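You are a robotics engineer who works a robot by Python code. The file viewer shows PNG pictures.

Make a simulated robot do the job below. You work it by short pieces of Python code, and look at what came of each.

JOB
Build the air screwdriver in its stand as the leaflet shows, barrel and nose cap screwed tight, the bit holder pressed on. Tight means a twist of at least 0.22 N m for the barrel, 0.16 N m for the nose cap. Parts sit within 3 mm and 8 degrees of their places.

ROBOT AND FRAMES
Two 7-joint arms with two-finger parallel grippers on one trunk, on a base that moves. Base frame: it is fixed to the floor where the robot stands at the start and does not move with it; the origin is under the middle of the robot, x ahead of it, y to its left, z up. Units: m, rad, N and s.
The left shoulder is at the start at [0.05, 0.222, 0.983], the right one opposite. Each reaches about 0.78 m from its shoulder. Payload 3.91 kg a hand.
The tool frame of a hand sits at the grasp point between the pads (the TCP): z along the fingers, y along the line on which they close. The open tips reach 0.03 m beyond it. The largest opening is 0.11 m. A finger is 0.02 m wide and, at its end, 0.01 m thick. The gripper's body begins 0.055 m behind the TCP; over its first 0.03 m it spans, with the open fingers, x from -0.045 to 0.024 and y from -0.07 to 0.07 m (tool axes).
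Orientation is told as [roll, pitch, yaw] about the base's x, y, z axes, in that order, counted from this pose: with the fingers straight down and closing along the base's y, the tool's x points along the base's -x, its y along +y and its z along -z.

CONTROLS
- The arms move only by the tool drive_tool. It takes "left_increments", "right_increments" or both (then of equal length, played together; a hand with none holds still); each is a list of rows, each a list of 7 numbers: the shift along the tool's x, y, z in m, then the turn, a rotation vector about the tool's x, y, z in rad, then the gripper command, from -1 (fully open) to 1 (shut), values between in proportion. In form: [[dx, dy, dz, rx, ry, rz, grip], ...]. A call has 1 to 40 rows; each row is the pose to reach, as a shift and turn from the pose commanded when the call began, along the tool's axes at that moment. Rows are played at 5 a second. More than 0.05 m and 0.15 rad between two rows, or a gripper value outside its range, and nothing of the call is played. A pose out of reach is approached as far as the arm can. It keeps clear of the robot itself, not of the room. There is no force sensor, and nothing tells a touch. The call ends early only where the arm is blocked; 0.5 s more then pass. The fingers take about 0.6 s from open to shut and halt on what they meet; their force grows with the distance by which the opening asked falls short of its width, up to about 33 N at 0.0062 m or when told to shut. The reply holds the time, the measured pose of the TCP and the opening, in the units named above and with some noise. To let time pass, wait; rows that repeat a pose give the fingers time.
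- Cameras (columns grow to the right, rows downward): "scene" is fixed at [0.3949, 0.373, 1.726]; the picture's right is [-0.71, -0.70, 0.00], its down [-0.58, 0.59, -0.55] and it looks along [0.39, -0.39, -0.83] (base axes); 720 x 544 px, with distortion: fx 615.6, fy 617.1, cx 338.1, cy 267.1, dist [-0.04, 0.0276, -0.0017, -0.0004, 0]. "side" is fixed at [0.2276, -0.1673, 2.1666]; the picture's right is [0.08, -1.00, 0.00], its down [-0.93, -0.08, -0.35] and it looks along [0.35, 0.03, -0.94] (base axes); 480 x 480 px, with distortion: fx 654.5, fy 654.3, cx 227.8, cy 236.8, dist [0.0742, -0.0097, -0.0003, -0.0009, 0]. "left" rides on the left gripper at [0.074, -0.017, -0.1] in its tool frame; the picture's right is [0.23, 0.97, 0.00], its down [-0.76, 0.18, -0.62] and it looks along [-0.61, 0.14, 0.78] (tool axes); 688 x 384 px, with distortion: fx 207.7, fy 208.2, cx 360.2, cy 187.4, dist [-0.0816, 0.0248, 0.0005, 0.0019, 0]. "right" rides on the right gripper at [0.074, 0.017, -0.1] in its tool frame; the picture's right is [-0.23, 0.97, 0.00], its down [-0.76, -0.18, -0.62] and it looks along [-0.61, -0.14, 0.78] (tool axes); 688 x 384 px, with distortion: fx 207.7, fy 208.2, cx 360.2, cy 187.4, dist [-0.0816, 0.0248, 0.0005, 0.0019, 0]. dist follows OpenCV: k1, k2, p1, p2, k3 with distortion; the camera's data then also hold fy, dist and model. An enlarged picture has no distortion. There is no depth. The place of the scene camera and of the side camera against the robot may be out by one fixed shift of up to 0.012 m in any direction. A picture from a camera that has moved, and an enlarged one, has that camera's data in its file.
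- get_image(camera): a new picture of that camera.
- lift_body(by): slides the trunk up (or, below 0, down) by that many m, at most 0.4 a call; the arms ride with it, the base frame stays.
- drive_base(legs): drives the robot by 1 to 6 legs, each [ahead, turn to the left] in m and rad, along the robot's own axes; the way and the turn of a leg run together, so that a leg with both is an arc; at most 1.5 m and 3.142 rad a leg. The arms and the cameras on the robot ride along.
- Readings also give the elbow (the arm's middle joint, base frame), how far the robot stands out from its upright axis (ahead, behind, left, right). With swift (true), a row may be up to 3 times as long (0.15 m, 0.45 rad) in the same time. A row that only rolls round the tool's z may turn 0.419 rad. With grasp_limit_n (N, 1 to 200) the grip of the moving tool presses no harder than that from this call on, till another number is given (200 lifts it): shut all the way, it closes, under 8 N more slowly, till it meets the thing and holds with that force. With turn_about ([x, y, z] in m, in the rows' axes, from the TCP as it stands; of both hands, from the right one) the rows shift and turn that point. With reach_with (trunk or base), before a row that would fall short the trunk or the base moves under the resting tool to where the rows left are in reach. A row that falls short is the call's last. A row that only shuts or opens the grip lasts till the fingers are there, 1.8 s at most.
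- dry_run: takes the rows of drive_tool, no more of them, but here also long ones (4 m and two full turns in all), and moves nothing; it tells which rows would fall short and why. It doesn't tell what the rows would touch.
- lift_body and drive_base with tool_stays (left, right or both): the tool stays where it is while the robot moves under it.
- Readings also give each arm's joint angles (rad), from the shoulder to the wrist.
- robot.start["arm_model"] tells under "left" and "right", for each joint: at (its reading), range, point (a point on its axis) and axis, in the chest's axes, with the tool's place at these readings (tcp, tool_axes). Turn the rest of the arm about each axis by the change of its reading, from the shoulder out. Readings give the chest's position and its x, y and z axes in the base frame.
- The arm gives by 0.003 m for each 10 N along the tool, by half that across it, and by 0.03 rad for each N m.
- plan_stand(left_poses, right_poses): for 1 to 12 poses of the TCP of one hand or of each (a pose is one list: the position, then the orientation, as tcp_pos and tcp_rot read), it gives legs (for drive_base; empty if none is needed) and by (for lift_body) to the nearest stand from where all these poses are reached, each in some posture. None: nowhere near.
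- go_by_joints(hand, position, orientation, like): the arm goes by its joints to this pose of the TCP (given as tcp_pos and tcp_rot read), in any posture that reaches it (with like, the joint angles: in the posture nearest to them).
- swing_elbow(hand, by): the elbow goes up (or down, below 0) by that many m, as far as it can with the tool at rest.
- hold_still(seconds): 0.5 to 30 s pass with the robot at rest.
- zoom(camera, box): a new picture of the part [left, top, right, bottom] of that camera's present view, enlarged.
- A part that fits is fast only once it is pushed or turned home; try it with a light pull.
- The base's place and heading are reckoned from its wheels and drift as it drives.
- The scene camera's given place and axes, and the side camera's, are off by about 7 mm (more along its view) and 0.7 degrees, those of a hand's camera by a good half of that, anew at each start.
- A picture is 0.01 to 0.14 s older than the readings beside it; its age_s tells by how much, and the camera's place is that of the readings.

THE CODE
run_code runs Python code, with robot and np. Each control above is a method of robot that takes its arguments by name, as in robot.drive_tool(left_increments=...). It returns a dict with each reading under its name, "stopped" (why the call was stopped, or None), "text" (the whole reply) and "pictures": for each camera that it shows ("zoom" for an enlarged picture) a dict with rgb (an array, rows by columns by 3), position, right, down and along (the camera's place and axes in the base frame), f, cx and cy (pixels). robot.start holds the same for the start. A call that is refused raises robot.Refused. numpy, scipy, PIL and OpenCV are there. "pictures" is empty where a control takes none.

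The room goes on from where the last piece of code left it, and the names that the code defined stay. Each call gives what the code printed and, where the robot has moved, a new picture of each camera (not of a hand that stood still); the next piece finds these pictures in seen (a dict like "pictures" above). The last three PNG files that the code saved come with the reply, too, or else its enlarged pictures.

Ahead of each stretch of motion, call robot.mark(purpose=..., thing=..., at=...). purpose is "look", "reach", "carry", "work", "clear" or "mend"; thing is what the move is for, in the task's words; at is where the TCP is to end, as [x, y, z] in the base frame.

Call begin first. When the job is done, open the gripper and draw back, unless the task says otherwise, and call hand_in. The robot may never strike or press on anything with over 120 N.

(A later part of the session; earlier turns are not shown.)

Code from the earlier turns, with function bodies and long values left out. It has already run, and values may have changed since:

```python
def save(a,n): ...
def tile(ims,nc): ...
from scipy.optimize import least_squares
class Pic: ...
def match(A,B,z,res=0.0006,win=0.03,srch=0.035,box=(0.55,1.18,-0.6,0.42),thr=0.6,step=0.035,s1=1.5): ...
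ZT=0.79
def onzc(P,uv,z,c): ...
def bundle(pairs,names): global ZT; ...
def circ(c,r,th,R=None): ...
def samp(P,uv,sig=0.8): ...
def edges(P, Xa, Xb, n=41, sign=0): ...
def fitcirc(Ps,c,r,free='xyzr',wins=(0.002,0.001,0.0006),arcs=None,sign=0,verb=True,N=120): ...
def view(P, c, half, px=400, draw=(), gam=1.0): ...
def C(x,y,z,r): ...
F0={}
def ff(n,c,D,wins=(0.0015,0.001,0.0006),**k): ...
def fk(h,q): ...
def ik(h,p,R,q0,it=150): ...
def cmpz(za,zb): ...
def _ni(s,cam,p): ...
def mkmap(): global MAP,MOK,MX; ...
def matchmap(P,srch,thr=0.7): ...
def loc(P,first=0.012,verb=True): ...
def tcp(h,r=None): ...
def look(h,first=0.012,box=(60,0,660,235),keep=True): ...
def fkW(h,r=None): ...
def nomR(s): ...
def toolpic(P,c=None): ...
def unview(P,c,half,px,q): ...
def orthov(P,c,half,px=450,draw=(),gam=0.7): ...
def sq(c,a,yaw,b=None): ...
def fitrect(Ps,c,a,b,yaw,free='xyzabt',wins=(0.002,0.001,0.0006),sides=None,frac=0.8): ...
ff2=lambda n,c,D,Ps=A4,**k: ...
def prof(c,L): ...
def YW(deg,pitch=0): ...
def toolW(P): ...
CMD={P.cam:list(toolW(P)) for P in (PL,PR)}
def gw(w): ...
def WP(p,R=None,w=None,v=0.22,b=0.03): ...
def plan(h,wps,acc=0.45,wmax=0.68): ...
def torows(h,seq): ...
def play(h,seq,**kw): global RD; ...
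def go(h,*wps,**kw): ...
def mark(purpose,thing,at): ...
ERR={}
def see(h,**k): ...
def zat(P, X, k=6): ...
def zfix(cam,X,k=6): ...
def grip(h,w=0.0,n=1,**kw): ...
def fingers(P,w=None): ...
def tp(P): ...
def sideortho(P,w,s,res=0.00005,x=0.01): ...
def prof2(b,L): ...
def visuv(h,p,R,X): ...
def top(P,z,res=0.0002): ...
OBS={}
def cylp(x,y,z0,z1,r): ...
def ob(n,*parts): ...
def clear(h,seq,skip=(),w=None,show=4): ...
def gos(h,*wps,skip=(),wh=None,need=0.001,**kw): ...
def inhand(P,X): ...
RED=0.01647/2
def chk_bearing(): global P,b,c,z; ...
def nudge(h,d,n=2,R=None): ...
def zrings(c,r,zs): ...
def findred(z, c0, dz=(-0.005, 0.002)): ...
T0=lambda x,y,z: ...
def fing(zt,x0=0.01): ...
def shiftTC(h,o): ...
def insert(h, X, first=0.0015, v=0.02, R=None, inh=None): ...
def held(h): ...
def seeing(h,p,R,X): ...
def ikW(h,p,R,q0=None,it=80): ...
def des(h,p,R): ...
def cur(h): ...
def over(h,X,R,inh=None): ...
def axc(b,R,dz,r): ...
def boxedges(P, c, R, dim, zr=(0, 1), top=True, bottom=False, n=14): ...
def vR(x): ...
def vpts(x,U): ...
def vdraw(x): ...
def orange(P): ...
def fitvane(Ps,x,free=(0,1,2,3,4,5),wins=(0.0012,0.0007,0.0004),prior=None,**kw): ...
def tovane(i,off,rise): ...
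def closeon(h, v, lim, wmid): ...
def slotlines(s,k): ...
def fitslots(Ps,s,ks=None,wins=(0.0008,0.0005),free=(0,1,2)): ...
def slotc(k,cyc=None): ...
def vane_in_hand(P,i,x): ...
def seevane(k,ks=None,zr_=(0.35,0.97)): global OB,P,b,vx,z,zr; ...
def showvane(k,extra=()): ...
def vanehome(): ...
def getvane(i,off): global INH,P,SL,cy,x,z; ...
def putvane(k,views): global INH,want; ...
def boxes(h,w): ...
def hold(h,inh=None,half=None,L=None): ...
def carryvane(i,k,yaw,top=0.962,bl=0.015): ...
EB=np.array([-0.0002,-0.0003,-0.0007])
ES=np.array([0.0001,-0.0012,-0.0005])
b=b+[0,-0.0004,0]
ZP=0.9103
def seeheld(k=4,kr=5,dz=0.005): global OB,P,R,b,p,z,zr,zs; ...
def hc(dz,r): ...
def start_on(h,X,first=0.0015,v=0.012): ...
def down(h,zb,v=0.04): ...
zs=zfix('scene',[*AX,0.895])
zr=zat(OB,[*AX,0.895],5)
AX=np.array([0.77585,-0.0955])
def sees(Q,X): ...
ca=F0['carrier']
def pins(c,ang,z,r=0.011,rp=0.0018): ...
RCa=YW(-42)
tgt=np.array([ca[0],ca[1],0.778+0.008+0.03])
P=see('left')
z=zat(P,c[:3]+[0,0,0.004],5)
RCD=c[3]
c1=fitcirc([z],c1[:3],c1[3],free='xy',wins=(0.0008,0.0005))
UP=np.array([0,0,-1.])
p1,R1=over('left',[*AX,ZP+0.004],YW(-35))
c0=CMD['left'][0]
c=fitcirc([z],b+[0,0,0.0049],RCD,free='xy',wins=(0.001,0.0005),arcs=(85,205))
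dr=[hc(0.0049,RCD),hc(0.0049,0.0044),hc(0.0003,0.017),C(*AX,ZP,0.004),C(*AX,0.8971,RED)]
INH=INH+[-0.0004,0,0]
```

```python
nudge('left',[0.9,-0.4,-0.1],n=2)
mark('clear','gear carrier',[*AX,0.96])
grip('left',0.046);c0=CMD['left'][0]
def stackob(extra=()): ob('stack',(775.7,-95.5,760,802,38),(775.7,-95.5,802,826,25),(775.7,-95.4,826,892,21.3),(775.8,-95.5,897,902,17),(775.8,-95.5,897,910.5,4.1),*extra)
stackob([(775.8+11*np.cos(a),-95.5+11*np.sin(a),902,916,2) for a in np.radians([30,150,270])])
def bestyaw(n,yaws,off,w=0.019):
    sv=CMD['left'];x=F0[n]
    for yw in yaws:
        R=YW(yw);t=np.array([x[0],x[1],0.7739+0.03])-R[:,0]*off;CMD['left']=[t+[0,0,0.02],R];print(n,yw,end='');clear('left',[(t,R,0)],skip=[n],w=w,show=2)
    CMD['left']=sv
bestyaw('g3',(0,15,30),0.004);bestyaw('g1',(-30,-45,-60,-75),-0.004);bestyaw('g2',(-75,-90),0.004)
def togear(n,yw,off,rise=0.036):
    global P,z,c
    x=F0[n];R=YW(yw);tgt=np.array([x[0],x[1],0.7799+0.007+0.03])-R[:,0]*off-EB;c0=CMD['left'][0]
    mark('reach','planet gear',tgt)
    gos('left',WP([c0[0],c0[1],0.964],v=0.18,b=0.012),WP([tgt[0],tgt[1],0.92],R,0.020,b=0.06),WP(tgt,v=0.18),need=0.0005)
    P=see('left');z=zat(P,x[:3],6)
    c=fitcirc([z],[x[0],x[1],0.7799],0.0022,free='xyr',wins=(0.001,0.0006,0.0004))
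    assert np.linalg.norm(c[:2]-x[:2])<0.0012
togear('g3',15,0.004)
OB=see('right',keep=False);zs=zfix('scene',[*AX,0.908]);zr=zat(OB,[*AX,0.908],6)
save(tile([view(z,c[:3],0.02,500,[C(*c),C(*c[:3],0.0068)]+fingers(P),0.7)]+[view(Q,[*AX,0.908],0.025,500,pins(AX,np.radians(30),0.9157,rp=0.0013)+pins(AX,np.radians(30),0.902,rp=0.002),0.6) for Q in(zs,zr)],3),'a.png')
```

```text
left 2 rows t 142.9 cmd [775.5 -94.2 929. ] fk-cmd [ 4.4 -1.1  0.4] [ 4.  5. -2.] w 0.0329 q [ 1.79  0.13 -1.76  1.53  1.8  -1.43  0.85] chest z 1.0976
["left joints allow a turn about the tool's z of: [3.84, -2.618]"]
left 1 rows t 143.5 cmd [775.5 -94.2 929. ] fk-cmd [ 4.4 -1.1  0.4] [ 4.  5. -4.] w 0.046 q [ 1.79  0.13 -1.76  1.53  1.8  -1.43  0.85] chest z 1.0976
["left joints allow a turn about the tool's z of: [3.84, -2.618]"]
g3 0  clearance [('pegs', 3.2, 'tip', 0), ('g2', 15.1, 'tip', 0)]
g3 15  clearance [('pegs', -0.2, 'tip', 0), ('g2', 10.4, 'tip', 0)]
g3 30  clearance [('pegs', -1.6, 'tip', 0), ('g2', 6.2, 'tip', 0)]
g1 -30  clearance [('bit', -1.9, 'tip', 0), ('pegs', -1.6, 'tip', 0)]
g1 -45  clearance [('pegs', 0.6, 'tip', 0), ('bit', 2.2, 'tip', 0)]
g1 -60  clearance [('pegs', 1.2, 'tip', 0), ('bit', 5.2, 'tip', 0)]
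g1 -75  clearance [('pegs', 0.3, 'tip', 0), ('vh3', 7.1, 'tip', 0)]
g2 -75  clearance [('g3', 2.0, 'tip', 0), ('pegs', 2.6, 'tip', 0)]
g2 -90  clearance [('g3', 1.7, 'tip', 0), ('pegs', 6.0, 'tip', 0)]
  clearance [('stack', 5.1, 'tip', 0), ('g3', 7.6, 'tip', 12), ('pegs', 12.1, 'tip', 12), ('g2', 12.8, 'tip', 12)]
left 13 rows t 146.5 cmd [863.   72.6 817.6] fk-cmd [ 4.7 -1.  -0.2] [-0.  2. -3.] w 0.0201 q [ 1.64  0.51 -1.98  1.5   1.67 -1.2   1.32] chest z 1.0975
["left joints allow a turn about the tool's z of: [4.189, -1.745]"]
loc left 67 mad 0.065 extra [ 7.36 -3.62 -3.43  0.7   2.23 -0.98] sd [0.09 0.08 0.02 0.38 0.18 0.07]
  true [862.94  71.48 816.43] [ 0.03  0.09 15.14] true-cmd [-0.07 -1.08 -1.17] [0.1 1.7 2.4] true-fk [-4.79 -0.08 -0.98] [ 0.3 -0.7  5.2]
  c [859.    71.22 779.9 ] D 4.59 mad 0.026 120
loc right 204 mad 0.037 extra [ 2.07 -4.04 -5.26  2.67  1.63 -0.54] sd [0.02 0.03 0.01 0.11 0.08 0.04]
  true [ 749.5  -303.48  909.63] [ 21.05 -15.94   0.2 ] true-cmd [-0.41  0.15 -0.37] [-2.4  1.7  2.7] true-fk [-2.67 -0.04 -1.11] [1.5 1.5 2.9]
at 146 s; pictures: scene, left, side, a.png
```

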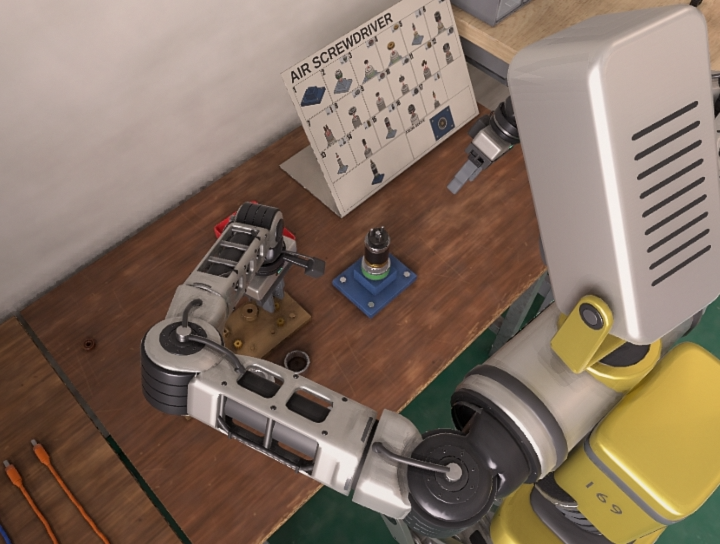

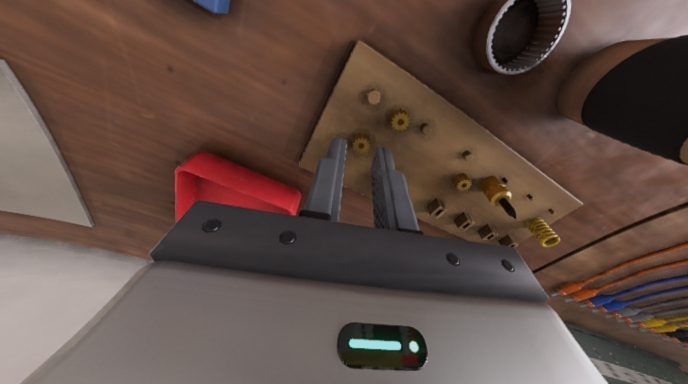

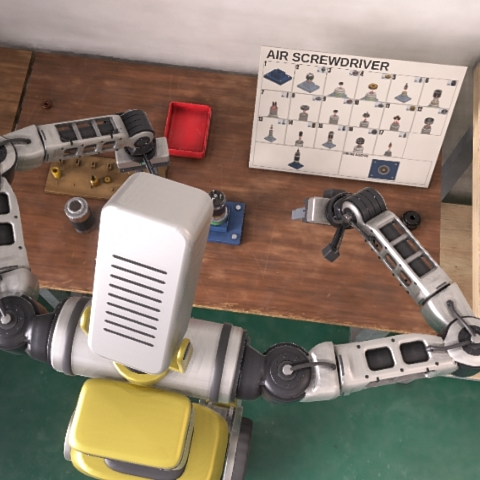

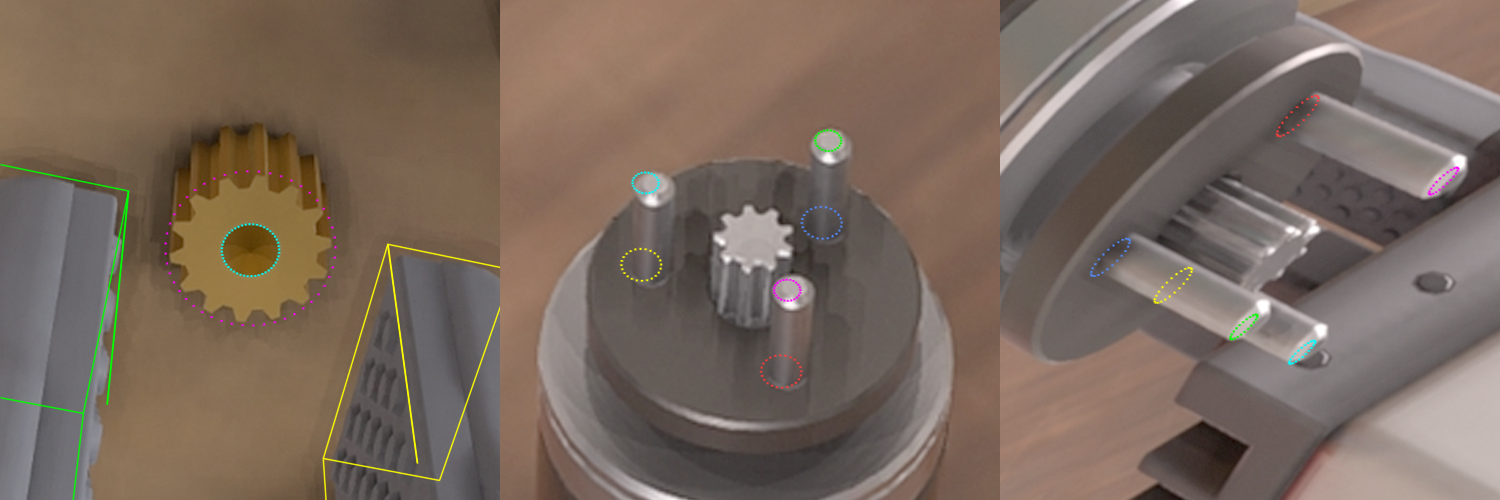

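```python
def pinxy(s,k): return s[:2]+0.01097*np.array([np.cos(s[2]+k*2*np.pi/3),np.sin(s[2]+k*2*np.pi/3)])
def silh(Q,c,r,zs_):
    d=Q.pose()[0][:2]-c;D=np.linalg.norm(d);a0=np.arctan2(d[1],d[0]);al=np.arccos(r/D)
    return [(np.array([np.cos(a0+s*al),np.sin(a0+s*al),0]),np.c_[np.tile(c+r*np.array([np.cos(a0+s*al),np.sin(a0+s*al)]),(len(zs_),1)),zs_]) for s in(-1,1)]
def fitcyls(Ps,fun,x,wins=(0.0009,0.0005),free=None):
    # fun(x) -> list of (xy, r, z0, z1); Ps -> list of (picture, indices)
    x=np.array(x,float);free=list(range(len(x))) if free is None else list(free)
    for w in wins:
        E=[]
        for Q,ks in Ps:
            for k in ks:
                c,r,z0,z1=fun(x)[k]
                for j,(n,X) in enumerate(silh(Q,c,r,np.linspace(z0,z1,14))):
                    uv,g=edges(Q,X-n*w,X+n*w);E.append((Q,k,j,Q.ray(uv[g>0.03])))
        def res(v):
            y=x.copy();y[free]=v;F=fun(y);out=[]
            for Q,k,j,(o,d) in E:
                c,r=F[k][:2];dd=d[:,:2]/np.linalg.norm(d[:,:2],axis=1)[:,None];e=c-o[:2];out.append((np.abs(dd[:,0]*e[1]-dd[:,1]*e[0])-r)*1000)
            return np.concatenate(out)
        o=least_squares(res,x[free],loss='cauchy',f_scale=w*1000/5,x_scale=0.001);x[free]=o.x
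    print('  cyl',(x*1000).round(2),'mad',np.median(abs(o.fun)).round(3),len(o.fun));return x
pf=lambda s:[(pinxy(s,k),s[3],0.911,0.914) for k in range(3)]
CP=fitcyls([(zs,(0,1,2)),(zr,(0,1,2))],pf,[0.7754,-0.0958,np.radians(30),0.00198]);print(np.degrees(CP[2]))
ZPIN=fitcirc([zs,zr],[*pinxy(CP,2),0.9155],0.0012,free='z',wins=(0.0005,0.0003))[2]
def pindraw(s): return [C(*pinxy(s,k),ZPIN,0.0012)[::2] for k in range(3)]+[C(*pinxy(s,k),0.902,0.002)[::2] for k in range(3)]
im=[view(Q,[*AX,0.908],0.022,450,pindraw(CP),0.6) for Q in(zs,zr)]
def takegear(n,yw,off):
    global P,z,c,INH,UP
    R=YW(yw);p1,R1=des('left',np.array([c[0],c[1],0.7799-0.0055+0.03])-R[:,0]*off,R)
    gos('left',WP(p1,R1,v=0.06),skip=[n],need=0.0003)
    grip('left',0,grasp_limit_n=12)
    P=see('left');z=zat(P,c[:3],6)
    c=fitcirc([z],c[:3],0.0023,free='xy',wins=(0.001,0.0006,0.0004));INH=inhand(P,c[:3]-[0,0,0.0099]);UP=np.array([0,0,-1.])
    assert abs(INH[1])<0.0008 and 0.0115<P.w<0.0135
takegear('g3',0,0.004)
save(tile(im+[view(z,c[:3],0.015,450,[C(*c),C(*c[:3],0.0065)],0.7)],3),'a.png')
```

```text
cyl [775.16 -95.36 532.16   2.05] mad 0.17 151
30.490771488783523
  c [ 775.26 -106.33  915.4 ] D 2.4 mad 0.156 187
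  clearance [('pegs', 3.0, 'tip', 2), ('g2', 12.5, 'tip', 0), ('bin', 52.8, 'tip', 0), ('bit', 64.4, 'body', 2)]
left 3 rows t 147.4 cmd [863.1  72.3 805.6] fk-cmd [ 5.5 -0.5  0.1] [ 1.  1. -9.] w 0.0201 q [ 1.61  0.5  -1.97  1.48  1.64 -1.2   1.05] chest z 1.0975
["left joints allow a turn about the tool's z of: [4.014, -1.92]"]
left 1 rows t 148.6 cmd [863.1  72.3 805.6] fk-cmd [ 4.8 -0.9 -0. ] [ 1.  2. -8.] w 0.0118 q [ 1.61  0.5  -1.97  1.49  1.64 -1.2   1.06] chest z 1.0975
["left joints allow a turn about the tool's z of: [4.014, -1.92]"]
loc left 45 mad 0.054 extra [ 5.65 -3.38 -4.4   3.26  3.88 -0.87] sd [0.14 0.16 0.16 0.58 0.64 0.55]
  true [862.42  71.23 804.47] [ 0.13  0.16 -0.08] true-cmd [-0.64 -1.06 -1.09] [ 2.2  2.8 -1.4] true-fk [-5.41 -0.17 -1.08] [0.7 1.1 6.4]
  c [858.87  71.27 779.9 ] D 4.6 mad 0.027 120
  in hand [ 3.46 -0.04 34.48]
at 149 s; pictures: scene, left, side, a.png
```

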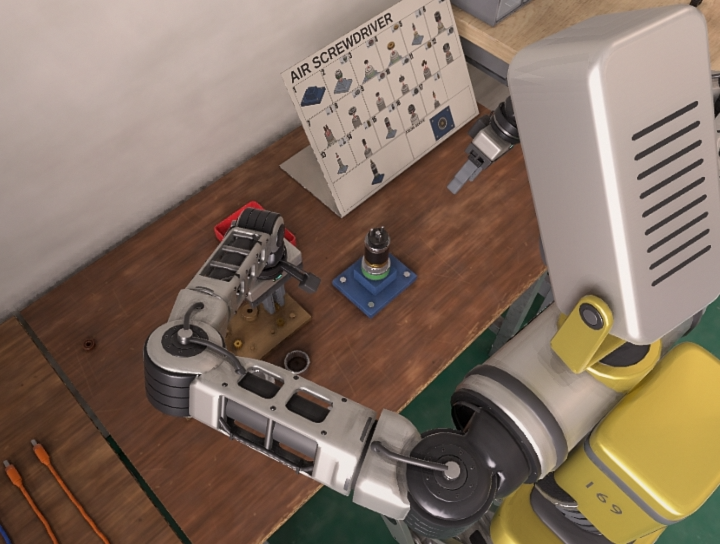

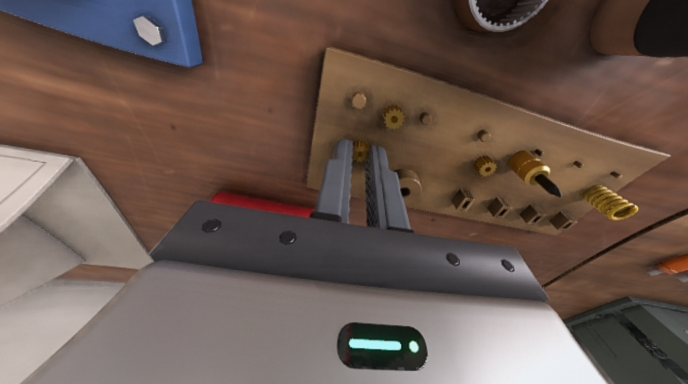

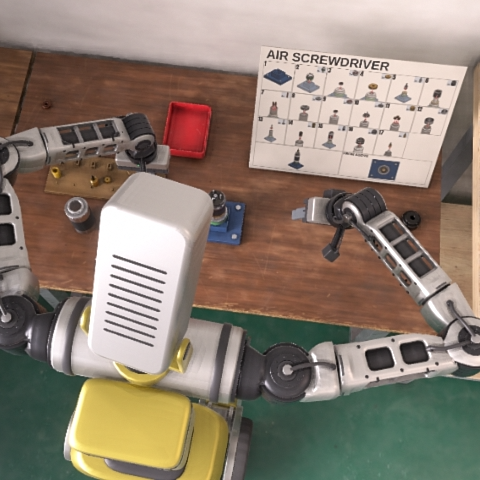

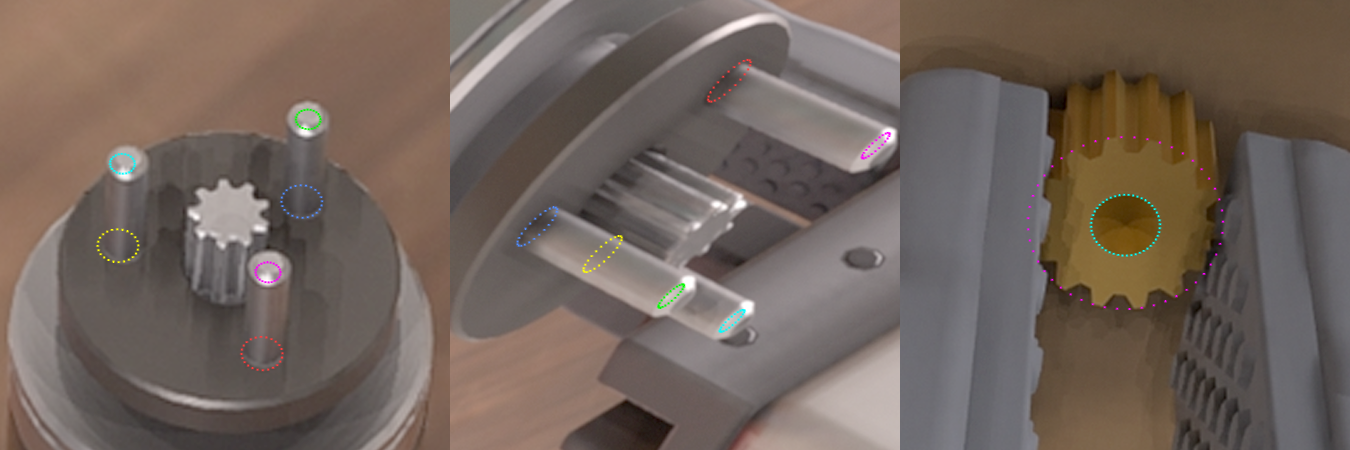

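```python
ZPIN=0.9159
def carrygear(n,k,yw,es=ES):
    ERR['left']=(es,np.zeros(3))
    p1,R1=over('left',[*pinxy(CP,k),ZPIN+0.0035],YW(yw));c0=CMD['left'][0]
    mark('carry','planet gear',p1-[0,0,0.0175]);OBS.pop(n,None);hold('left',INH,(0.0062,0.0062),0.01)
    gos('left',WP(c0+[0,0,0.16],v=0.22,b=0.10),WP(p1+[0,0,0.016],R1,b=0.014),WP(p1,v=0.07),wh=0.012,need=0.0003);hold('left')
    seeheld(6,6,dz=-0.003)
def showgear(): save(tile([view(Q,b-[0,0,0.003],0.02,550,[hc(0.0099,0.0023),hc(0,0.0065)]+pindraw(CP),0.6) for Q in(z,zr,zs)],3),'a.png')
carrygear('g3',0,30.5)
c=fitcirc([z],b+[0,0,0.0099],0.0023,free='xy',wins=(0.0006,0.0004));print(pinxy(CP,0));showgear()
```

```text
clearance [('stack', 3.9, 'held', 10), ('pegs', 4.1, 'tip', 0), ('g2', 15.2, 'tip', 0), ('bin', 57.2, 'fing', 0)]
left 11 rows t 151.2 cmd [787.5 -86.8 954.4] fk-cmd [ 4.3 -1.8  1.8] [-1.  5. -3.] w 0.0118 q [ 1.92  0.13 -1.84  1.5   1.94 -1.39  1.91] chest z 1.0969
["left joints allow a turn about the tool's z of: [4.887, -1.571]"]
loc left 74 mad 0.032 extra [ 8.14 -2.09 -1.57  1.21  0.38 -1.47] sd [0.07 0.06 0.03 0.2  0.18 0.09]
  true [787.75 -87.77 954.06] [ 0.06  0.25 30.51] true-cmd [ 0.27 -0.97 -0.32] [-1.3  4.4  0.2] true-fk [-4.01  0.79 -2.12] [-0.6 -0.4  3.5]
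  held point [784.64 -89.6  919.59]
loc right 206 mad 0.036 extra [ 2.04 -4.03 -5.23  2.81  1.61 -0.52] sd [0.02 0.03 0.01 0.11 0.08 0.04]
  true [ 749.51 -303.31  909.78] [ 21.05 -15.93   0.2 ] true-cmd [-0.4   0.32 -0.22] [-2.6  1.9  2.8] true-fk [-2.47  0.9  -1.44] [0.6 2.7 2.9]
  c [784.65 -89.57 929.49] D 4.6 mad 0.027 120
[ 0.7846 -0.0898]
at 151 s; pictures: scene, left, side, a.png
```

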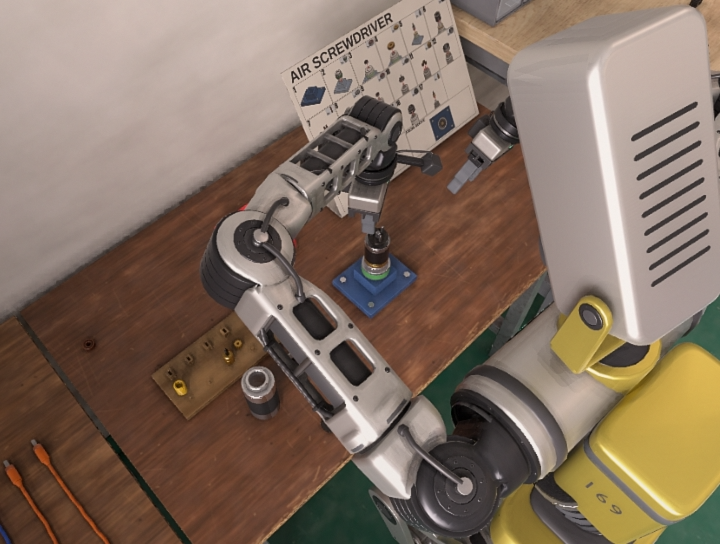

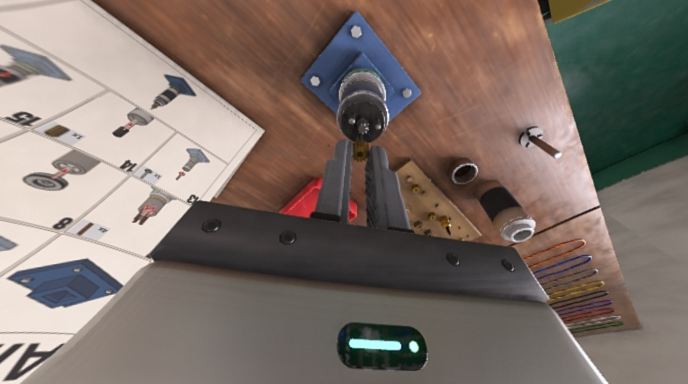

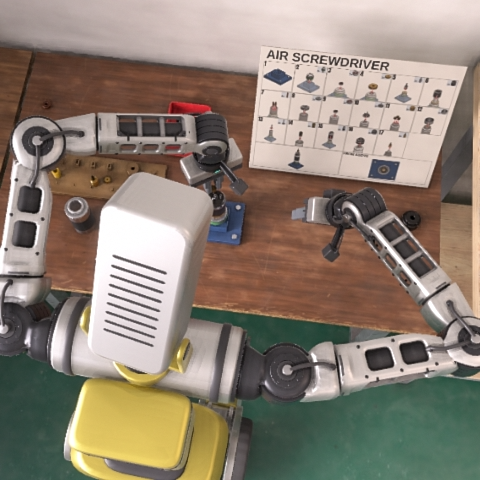

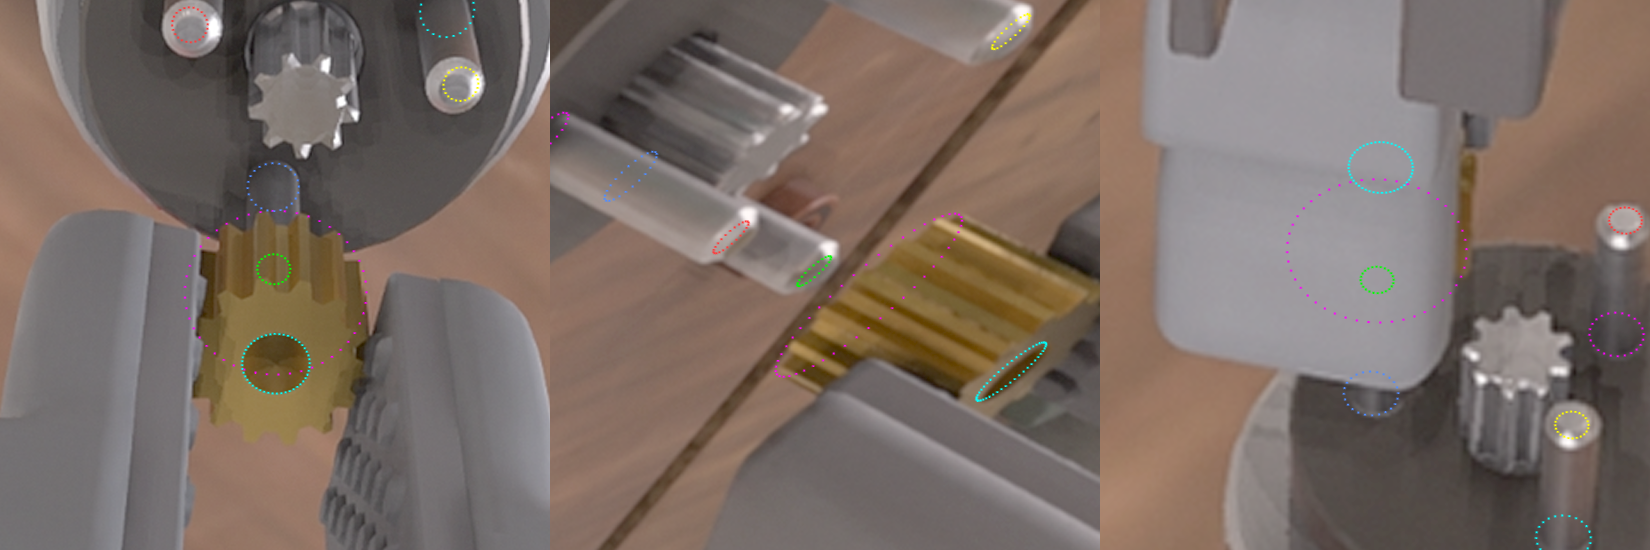

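```python
def putgear(k,want=None):
    want=pinxy(CP,k) if want is None else want
    ok=start_on('left',[*want,ZPIN-0.003],first=0.001,v=0.011)
    if ok:
        down('left',0.9021)
    seeheld(6,6,dz=0.004);showgear();return ok
putgear(0,pinxy(CP,0)+[0.00005,0.00005])
```

```text
left 4 rows t 152.3 cmd [787.5 -86.9 947.7] fk-cmd [ 4.4 -1.9  0.7] [-2.  4. -6.] w 0.0118 q [ 1.9   0.13 -1.85  1.5   1.92 -1.37  1.92] chest z 1.0969
["left joints allow a turn about the tool's z of: [4.887, -1.571]"]
loc left 71 mad 0.027 extra [ 7.88 -2.73 -1.37  0.04 -0.3  -0.59] sd [0.06 0.05 0.02 0.17 0.14 0.07]
  true [787.89 -88.   946.59] [-0.01  0.25 30.44] true-cmd [ 0.38 -1.05 -1.1 ] [-2.4  3.6 -1. ] true-fk [-3.97  0.85 -1.77] [-0.3 -0.4  5.2]
  held point [784.8  -89.87 912.12]
  held back by -0.78
left 3 rows t 153.2 cmd [787.5 -86.9 937.7] fk-cmd [ 4.8 -1.4  0.3] [ 0.  5. -5.] w 0.0118 q [ 1.88  0.13 -1.86  1.5   1.91 -1.36  1.92] chest z 1.0969
["left joints allow a turn about the tool's z of: [4.887, -1.571]"]
loc left 78 mad 0.037 extra [ 7.19 -1.95 -2.62  0.46 -0.15 -2.6 ] sd [0.07 0.06 0.03 0.22 0.19 0.1 ]
  true [787.89 -87.93 936.83] [ 0.07  0.3  30.45] true-cmd [ 0.39 -0.99 -0.84] [-1.7  5.1 -0.8] true-fk [-4.37  0.45 -1.16] [-2.1  0.1  3.9]
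  held point [784.75 -89.77 902.36]
loc right 205 mad 0.041 extra [ 2.08 -4.15 -5.31  2.57  1.57 -0.58] sd [0.03 0.04 0.01 0.13 0.09 0.05]
  true [ 749.49 -303.46  909.58] [ 21.05 -15.94   0.19] true-cmd [-0.41  0.18 -0.42] [-2.5  1.8  2.6] true-fk [-2.28  0.95 -1.21] [0.7 1.5 2.7]
at 153 s; pictures: scene, left, side, a.png
```

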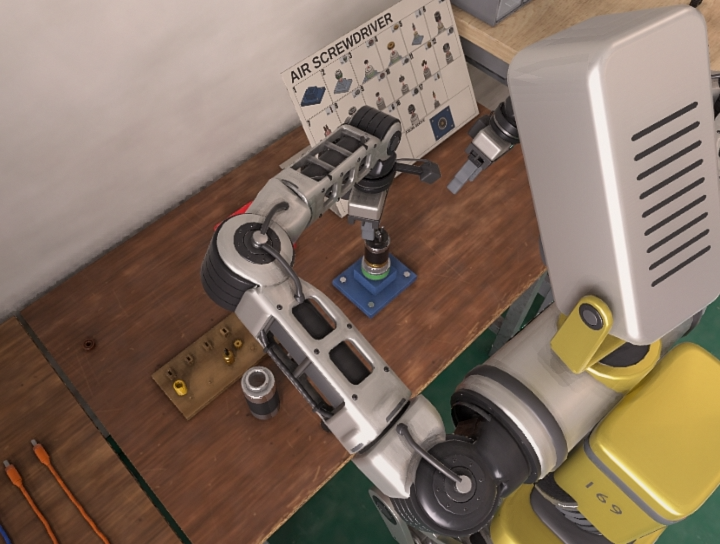

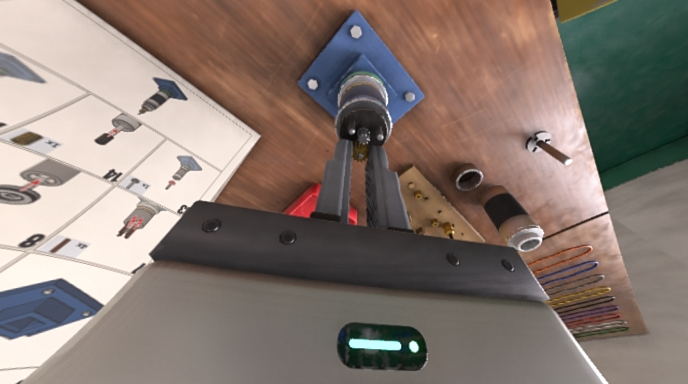

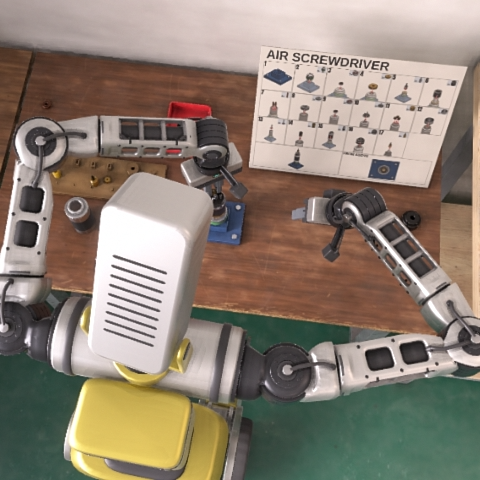

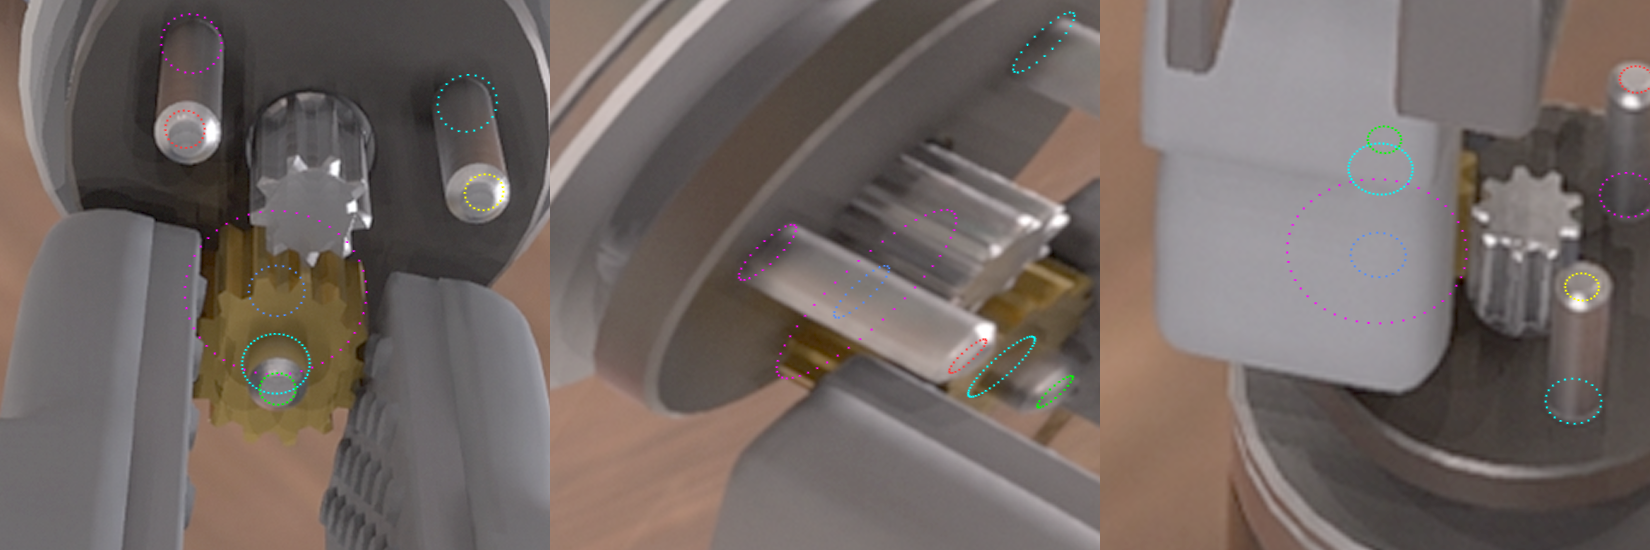

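```python
def pinxy(s,k): return s[:2]+0.0107*np.array([np.cos(s[2]+k*2*np.pi/3),np.sin(s[2]+k*2*np.pi/3)])
for k in(1,2): fitcirc([z],[*pinxy(CP,k),ZPIN-0.0009],0.002,free='xy',wins=(0.0006,0.0004),arcs='far');print(pinxy(CP,k))
GD=[]
def gearob():
    stackob([(*(pinxy(CP,k)*1000),902,916,2) for k in range(3)]+[(*(pinxy(CP,k)*1000),902,912,6.4) for k in GD])
def letgear(k):
    mark('clear','planet gear',[*CMD['left'][0][:2],0.96]);grip('left',0.019);GD.append(k);gearob()
def refitpins():
    global CP,OB,zs,zr
    OB=see('right',keep=False);zs=zfix('scene',[*AX,0.908]);zr=zat(OB,[*AX,0.908],6)
    s=CP.copy()
    def fun(s): return [(pinxy(s,k),0.002,0.9128 if k in GD else 0.908,0.9146) for k in range(3)]
    CP=fitcyls([(zs,(0,1,2)),(zr,(1,2))],fun,CP,free=(0,1,2));print(np.degrees(CP[2]))
    return [view(Q,[*AX,0.908],0.022,450,pindraw(CP),0.6) for Q in(zs,zr)]
letgear(0)
togear('g1',-60,-0.004)
im=refitpins()
takegear('g1',-60,-0.004)
save(tile(im+[view(z,c[:3],0.015,450,[C(*c),C(*c[:3],0.0065)],0.7)],3),'b.png')
carrygear('g1',1,np.degrees(CP[2])-60,es=np.array([0.0004,-0.0013,-0.0007]))
print(pinxy(CP,1));showgear()
```

```text
c [766.21 -89.81 915.  ] D 4.0 mad 0.022 120
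[ 0.7659 -0.0901]
  c [ 775.65 -105.79  915.  ] D 4.0 mad 0.027 120
[ 0.7753 -0.1061]
left 1 rows t 153.8 cmd [787.5 -86.9 937.7] fk-cmd [ 4.8 -1.4  0.4] [ 0.  5. -5.] w 0.0187 q [ 1.88  0.13 -1.86  1.5   1.91 -1.36  1.92] chest z 1.0969
["left joints allow a turn about the tool's z of: [4.887, -1.571]"]
  clearance [('stack', 2.1, 'tip', 0), ('bit', 5.2, 'tip', 17), ('g1', 7.6, 'tip', 17), ('vh3', 7.9, 'tip', 17)]
left 18 rows t 157.9 cmd [848.5 169.8 817.6] fk-cmd [ 5.6 -0.2  0.5] [-3.  2. -4.] w 0.0187 q [ 1.65  0.81 -1.97  1.66  1.6  -1.22 -0.12] chest z 1.097
["left joints allow a turn about the tool's z of: [2.793, -3.142]"]
loc left 164 mad 0.073 extra [-1.35 -2.79 -1.79  1.87  2.86 -0.89] sd [0.04 0.04 0.02 0.2  0.1  0.05]
  true [848.63 169.69 816.39] [ -0.26  -0.06 -60.  ] true-cmd [ 0.08 -0.09 -1.21] [-3.2  3.4 -0.1] true-fk [-5.52  0.15 -1.71] [0.2 1.5 3.7]
  c [850.41 165.94 779.9 ] D 4.58 mad 0.029 120
loc right 203 mad 0.035 extra [ 2.11 -4.13 -5.15  2.64  1.44 -0.62] sd [0.02 0.03 0.01 0.1  0.07 0.04]
  true [ 749.41 -303.53  909.37] [ 21.05 -15.92   0.18] true-cmd [-0.5   0.1  -0.63] [-2.5  2.2  2.4] true-fk [-2.09  1.09 -1.03] [1.3 0.9 3.1]
  cyl [775.14 -95.72 528.86   2.05] mad 0.07 126
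30.301448053049864
  clearance [('pegs', 0.7, 'tip', 1), ('bit', 5.2, 'tip', 0), ('vh3', 6.8, 'tip', 0), ('vh2', 23.7, 'tip', 0)]
left 2 rows t 158.6 cmd [848.3 169.5 805.6] fk-cmd [ 6.  -0.   0.1] [-2.  2. -4.] w 0.0187 q [ 1.62  0.8  -1.98  1.64  1.58 -1.2  -0.12] chest z 1.097
["left joints allow a turn about the tool's z of: [2.793, -3.142]"]
left 1 rows t 159.6 cmd [848.3 169.5 805.6] fk-cmd [ 5.1 -0.7  0. ] [-2.  2. -6.] w 0.0117 q [ 1.62  0.8  -1.98  1.65  1.58 -1.2  -0.12] chest z 1.097
["left joints allow a turn about the tool's z of: [2.793, -3.142]"]
loc left 127 mad 0.061 extra [-1.91 -2.   -2.11  1.79  0.8  -3.45] sd [0.04 0.04 0.01 0.21 0.11 0.05]
  true [848.28 169.13 804.45] [ -0.24  -0.08 -59.97] true-cmd [-0.05 -0.36 -1.16] [-3.3  2.9  0.4] true-fk [-5.18  0.37 -1.19] [-1.1  1.4  6.9]
  c [850.04 165.75 779.9 ] D 4.6 mad 0.026 120
  in hand [-3.76 -0.02 34.45]
  clearance [('stack', 4.1, 'held', 11), ('bit', 4.7, 'tip', 0), ('pegs', 5.6, 'tip', 0), ('vh3', 10.2, 'tip', 0)]
left 12 rows t 162.5 cmd [762.2 -87.2 954.6] fk-cmd [ 5.8 -3.   0.6] [-1.  4. -2.] w 0.0117 q [ 1.88  0.15 -1.78  1.6   1.88 -1.41  0.97] chest z 1.0986
["left joints allow a turn about the tool's z of: [4.014, -2.618]"]
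loc left 214 mad 0.026 extra [ 0.89 -3.16 -1.55  0.02  2.48 -2.28] sd [0.02 0.03 0.01 0.07 0.03 0.02]
  true [762.31 -89.38 953.47] [ -0.12   0.12 -29.59] true-cmd [ 0.12 -2.15 -1.08] [-0.7  2.9  1.8] true-fk [-5.71  0.81 -1.63] [ 0.3 -1.   4.1]
  held point [765.46 -91.29 919.01]
loc right 205 mad 0.042 extra [ 2.15 -4.1  -5.26  2.75  1.45 -0.58] sd [0.03 0.04 0.01 0.13 0.09 0.05]
  true [ 749.48 -303.49  909.72] [ 21.05 -15.95   0.19] true-cmd [-0.43  0.14 -0.28] [-2.4  1.7  2.7] true-fk [-4.14  1.2  -1.03] [1.1 1.4 3.7]
[ 0.7658 -0.0904]
at 162 s; pictures: scene, left, side, b.png, a.png
```

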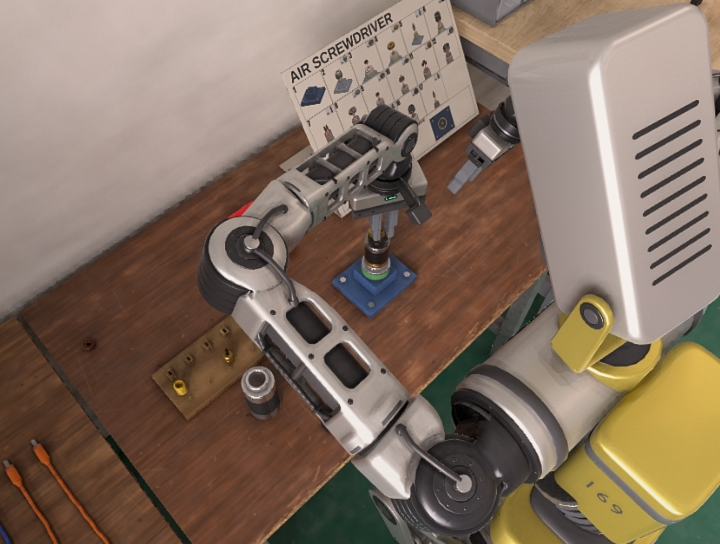

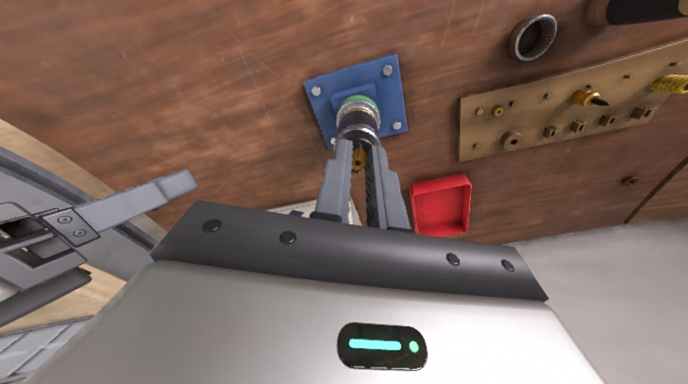

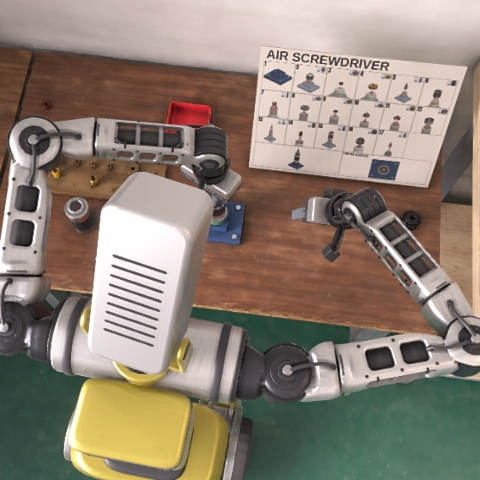

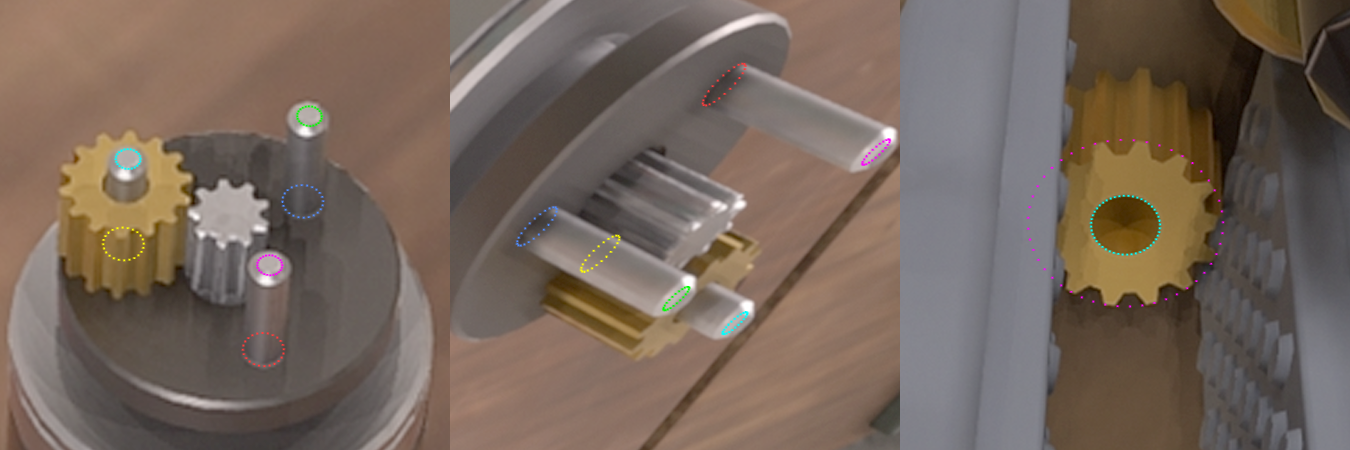

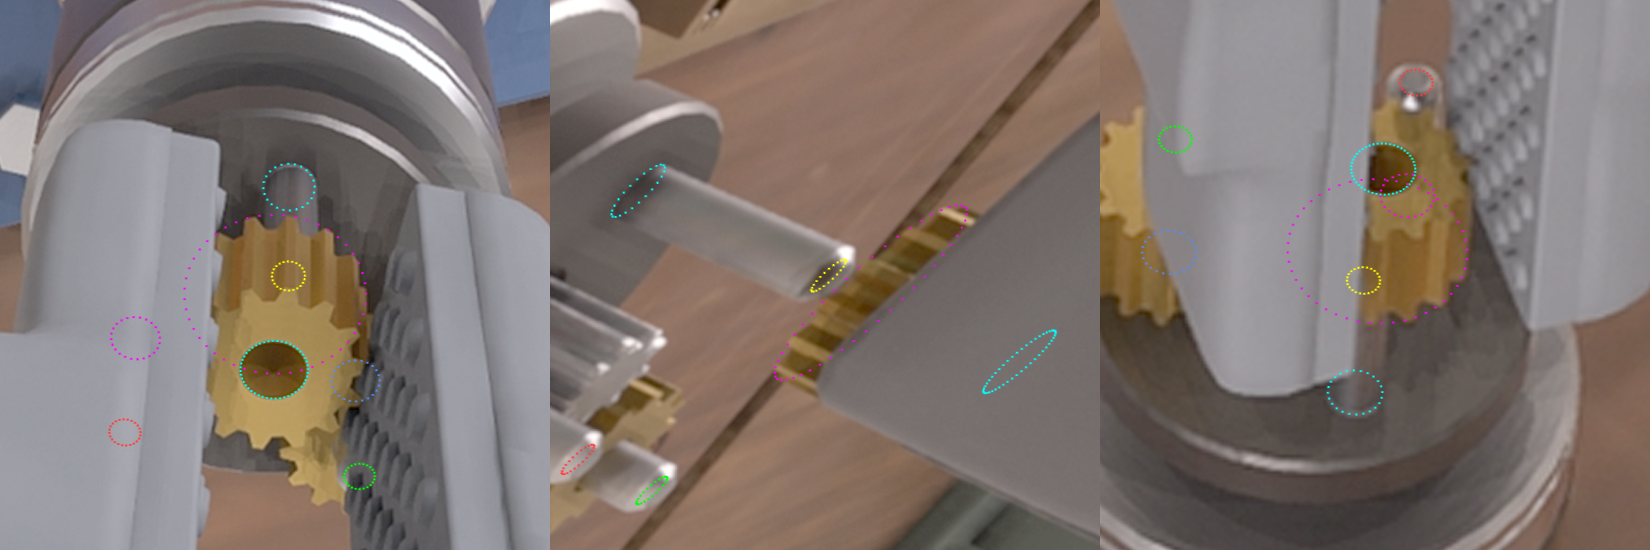

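```python
print(putgear(1,pinxy(CP,1)+[0.0001,0.0002]))
```

```text
left 4 rows t 163.7 cmd [762.7 -86.2 948.4] fk-cmd [ 6.4 -1.9  0.8] [-3.  1. -4.] w 0.0117 q [ 1.87  0.16 -1.78  1.61  1.86 -1.4   0.97] chest z 1.0986
["left joints allow a turn about the tool's z of: [4.014, -2.618]"]
loc left 227 mad 0.026 extra [ 1.79 -4.19 -3.49 -0.94  0.51 -1.61] sd [0.02 0.03 0.01 0.07 0.03 0.02]
  true [763.06 -87.35 947.28] [ -0.16   0.01 -29.64] true-cmd [ 0.39 -1.19 -1.16] [-2.4  1.5  1.1] true-fk [-6.01  0.71 -1.98] [0.5 0.2 5.4]
  held point [766.26 -89.31 912.83]
  held back by -0.08
left 3 rows t 164.7 cmd [762.7 -86.2 937.7] fk-cmd [ 6.7 -1.8  0.7] [-2.  4. -2.] w 0.0117 q [ 1.85  0.16 -1.8   1.61  1.85 -1.39  0.97] chest z 1.0986
["left joints allow a turn about the tool's z of: [4.014, -2.618]"]
loc left 229 mad 0.027 extra [ 0.12 -3.64 -2.42  0.68  4.19 -0.84] sd [0.01 0.03 0.01 0.08 0.03 0.02]
  true [763.33 -87.27 936.9 ] [ -0.15   0.08 -29.63] true-cmd [ 0.66 -1.11 -0.81] [-1.5  2.5  1.3] true-fk [-6.05  0.7  -1.51] [ 0.6 -1.8  2.9]
  held point [766.5  -89.2  902.45]
loc right 204 mad 0.04 extra [ 2.05 -4.08 -5.22  2.69  1.66 -0.53] sd [0.03 0.04 0.01 0.12 0.08 0.05]
  true [ 749.5  -303.48  909.56] [ 21.06 -15.94   0.19] true-cmd [-0.4   0.16 -0.44] [-2.3  1.8  2.7] true-fk [-4.21  1.13 -1.22] [1.3 1.5 3.7]
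True
at 165 s; pictures: scene, left, side, a.png
```

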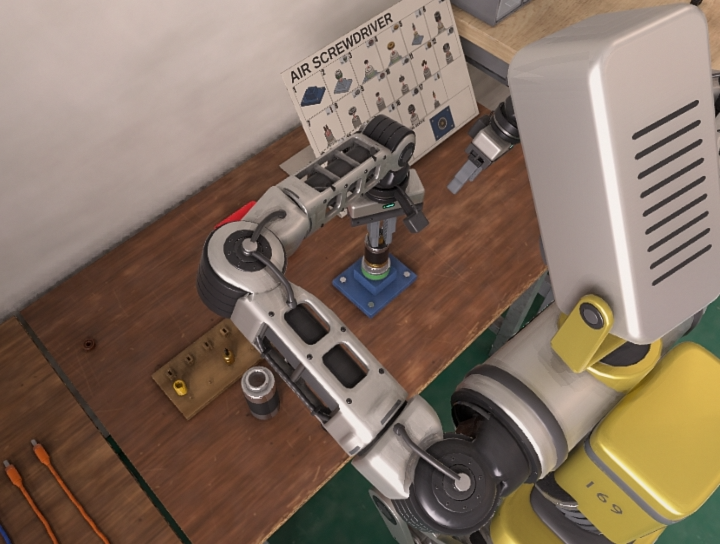

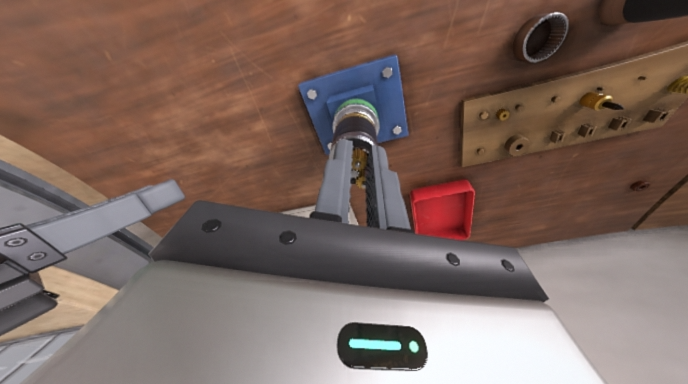

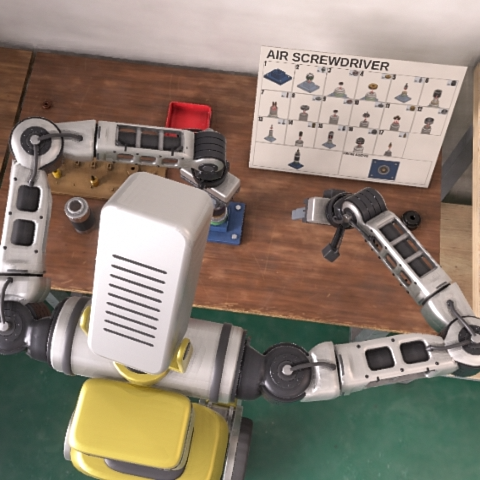

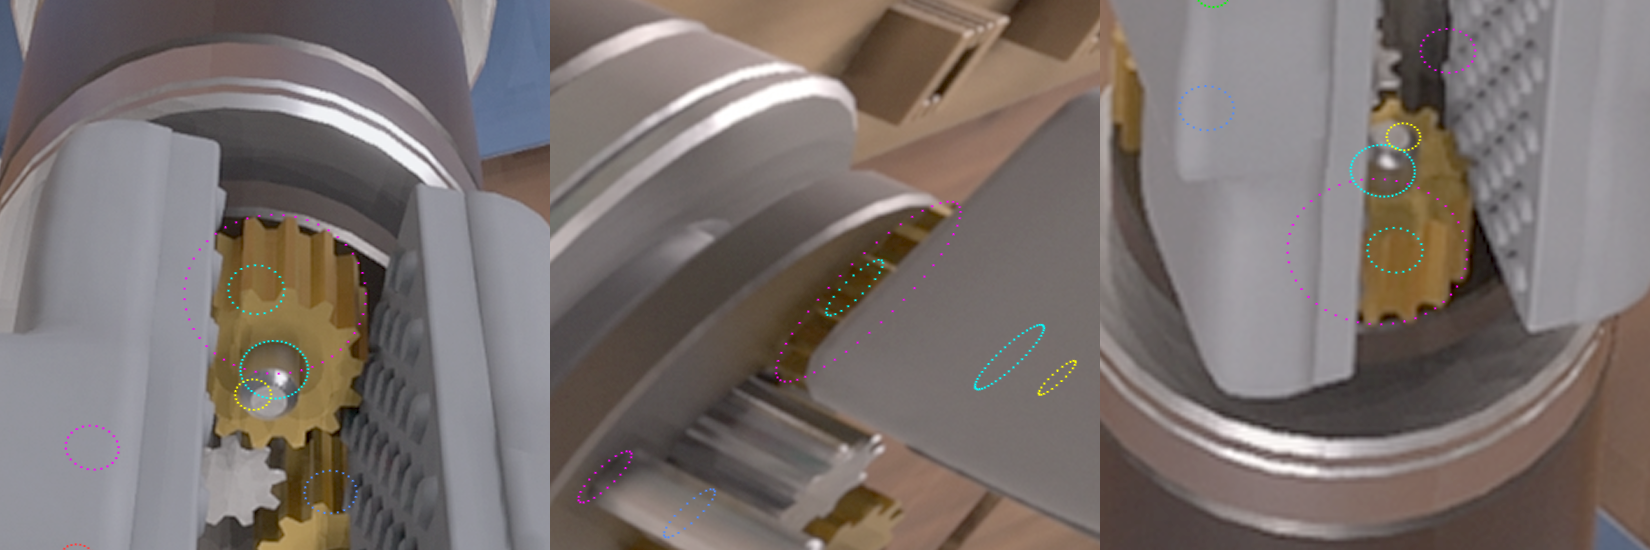

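```python
import inspect
mark('carry','planet gear',CMD['left'][0]+np.array([-0.5,-0.9,-0.2])/1000)
nudge('left',[-0.5,-0.9,-0.2],n=1)
letgear(1)
togear('g2',-90,0.004)
ims=refitpins()
save(tile([view(z,c[:3],0.015,450,[C(*c)],0.6)]+ims,3),'a.png')
```

```text
left 1 rows t 165.1 cmd [762.2 -87.1 937.5] fk-cmd [ 6.4 -1.4  0.6] [-1.  3. -3.] w 0.0117 q [ 1.85  0.16 -1.8   1.61  1.84 -1.39  0.98] chest z 1.0986
["left joints allow a turn about the tool's z of: [4.014, -2.618]"]
left 1 rows t 165.5 cmd [762.2 -87.1 937.5] fk-cmd [ 6.3 -1.4  0.6] [-1.  3. -3.] w 0.0184 q [ 1.85  0.16 -1.8   1.61  1.84 -1.39  0.98] chest z 1.0986
["left joints allow a turn about the tool's z of: [4.014, -2.618]"]
  clearance [('stack', 2.0, 'tip', 0), ('g2', 7.7, 'tip', 13), ('pegs', 13.7, 'tip', 13), ('ring', 41.4, 'tip', 13)]
left 14 rows t 168.9 cmd [830.8  82.8 817.6] fk-cmd [ 5.8 -1.1 -0.5] [ 0.  5. -1.] w 0.0184 q [ 1.59  0.61 -1.91  1.66  1.56 -1.25 -0.41] chest z 1.1005
["left joints allow a turn about the tool's z of: [2.443, -3.316]"]
loc left 173 mad 0.055 extra [-3.91  0.72  0.29  0.58  1.54  0.97] sd [0.02 0.03 0.01 0.15 0.07 0.04]
  true [830.58  81.34 816.17] [ -0.3    0.02 -89.69] true-cmd [-0.26 -1.48 -1.43] [0.3 5.3 5.5] true-fk [-6.06 -0.33 -0.91] [-0.1  0.6  6.5]
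  c [830.58  86.47 779.9 ] D 4.59 mad 0.027 120
loc right 203 mad 0.038 extra [ 2.13 -4.05 -5.27  2.75  1.52 -0.56] sd [0.03 0.04 0.01 0.12 0.08 0.04]
  true [ 749.47 -303.42  909.42] [ 21.06 -15.92   0.19] true-cmd [-0.44  0.21 -0.58] [-2.3  2.1  2.7] true-fk [-4.24  0.2  -1.45] [2.  3.  2.4]
  cyl [775.18 -95.29 517.76   2.05] mad 0.07 121
29.665290692514066
at 169 s; pictures: scene, left, side, a.png
```

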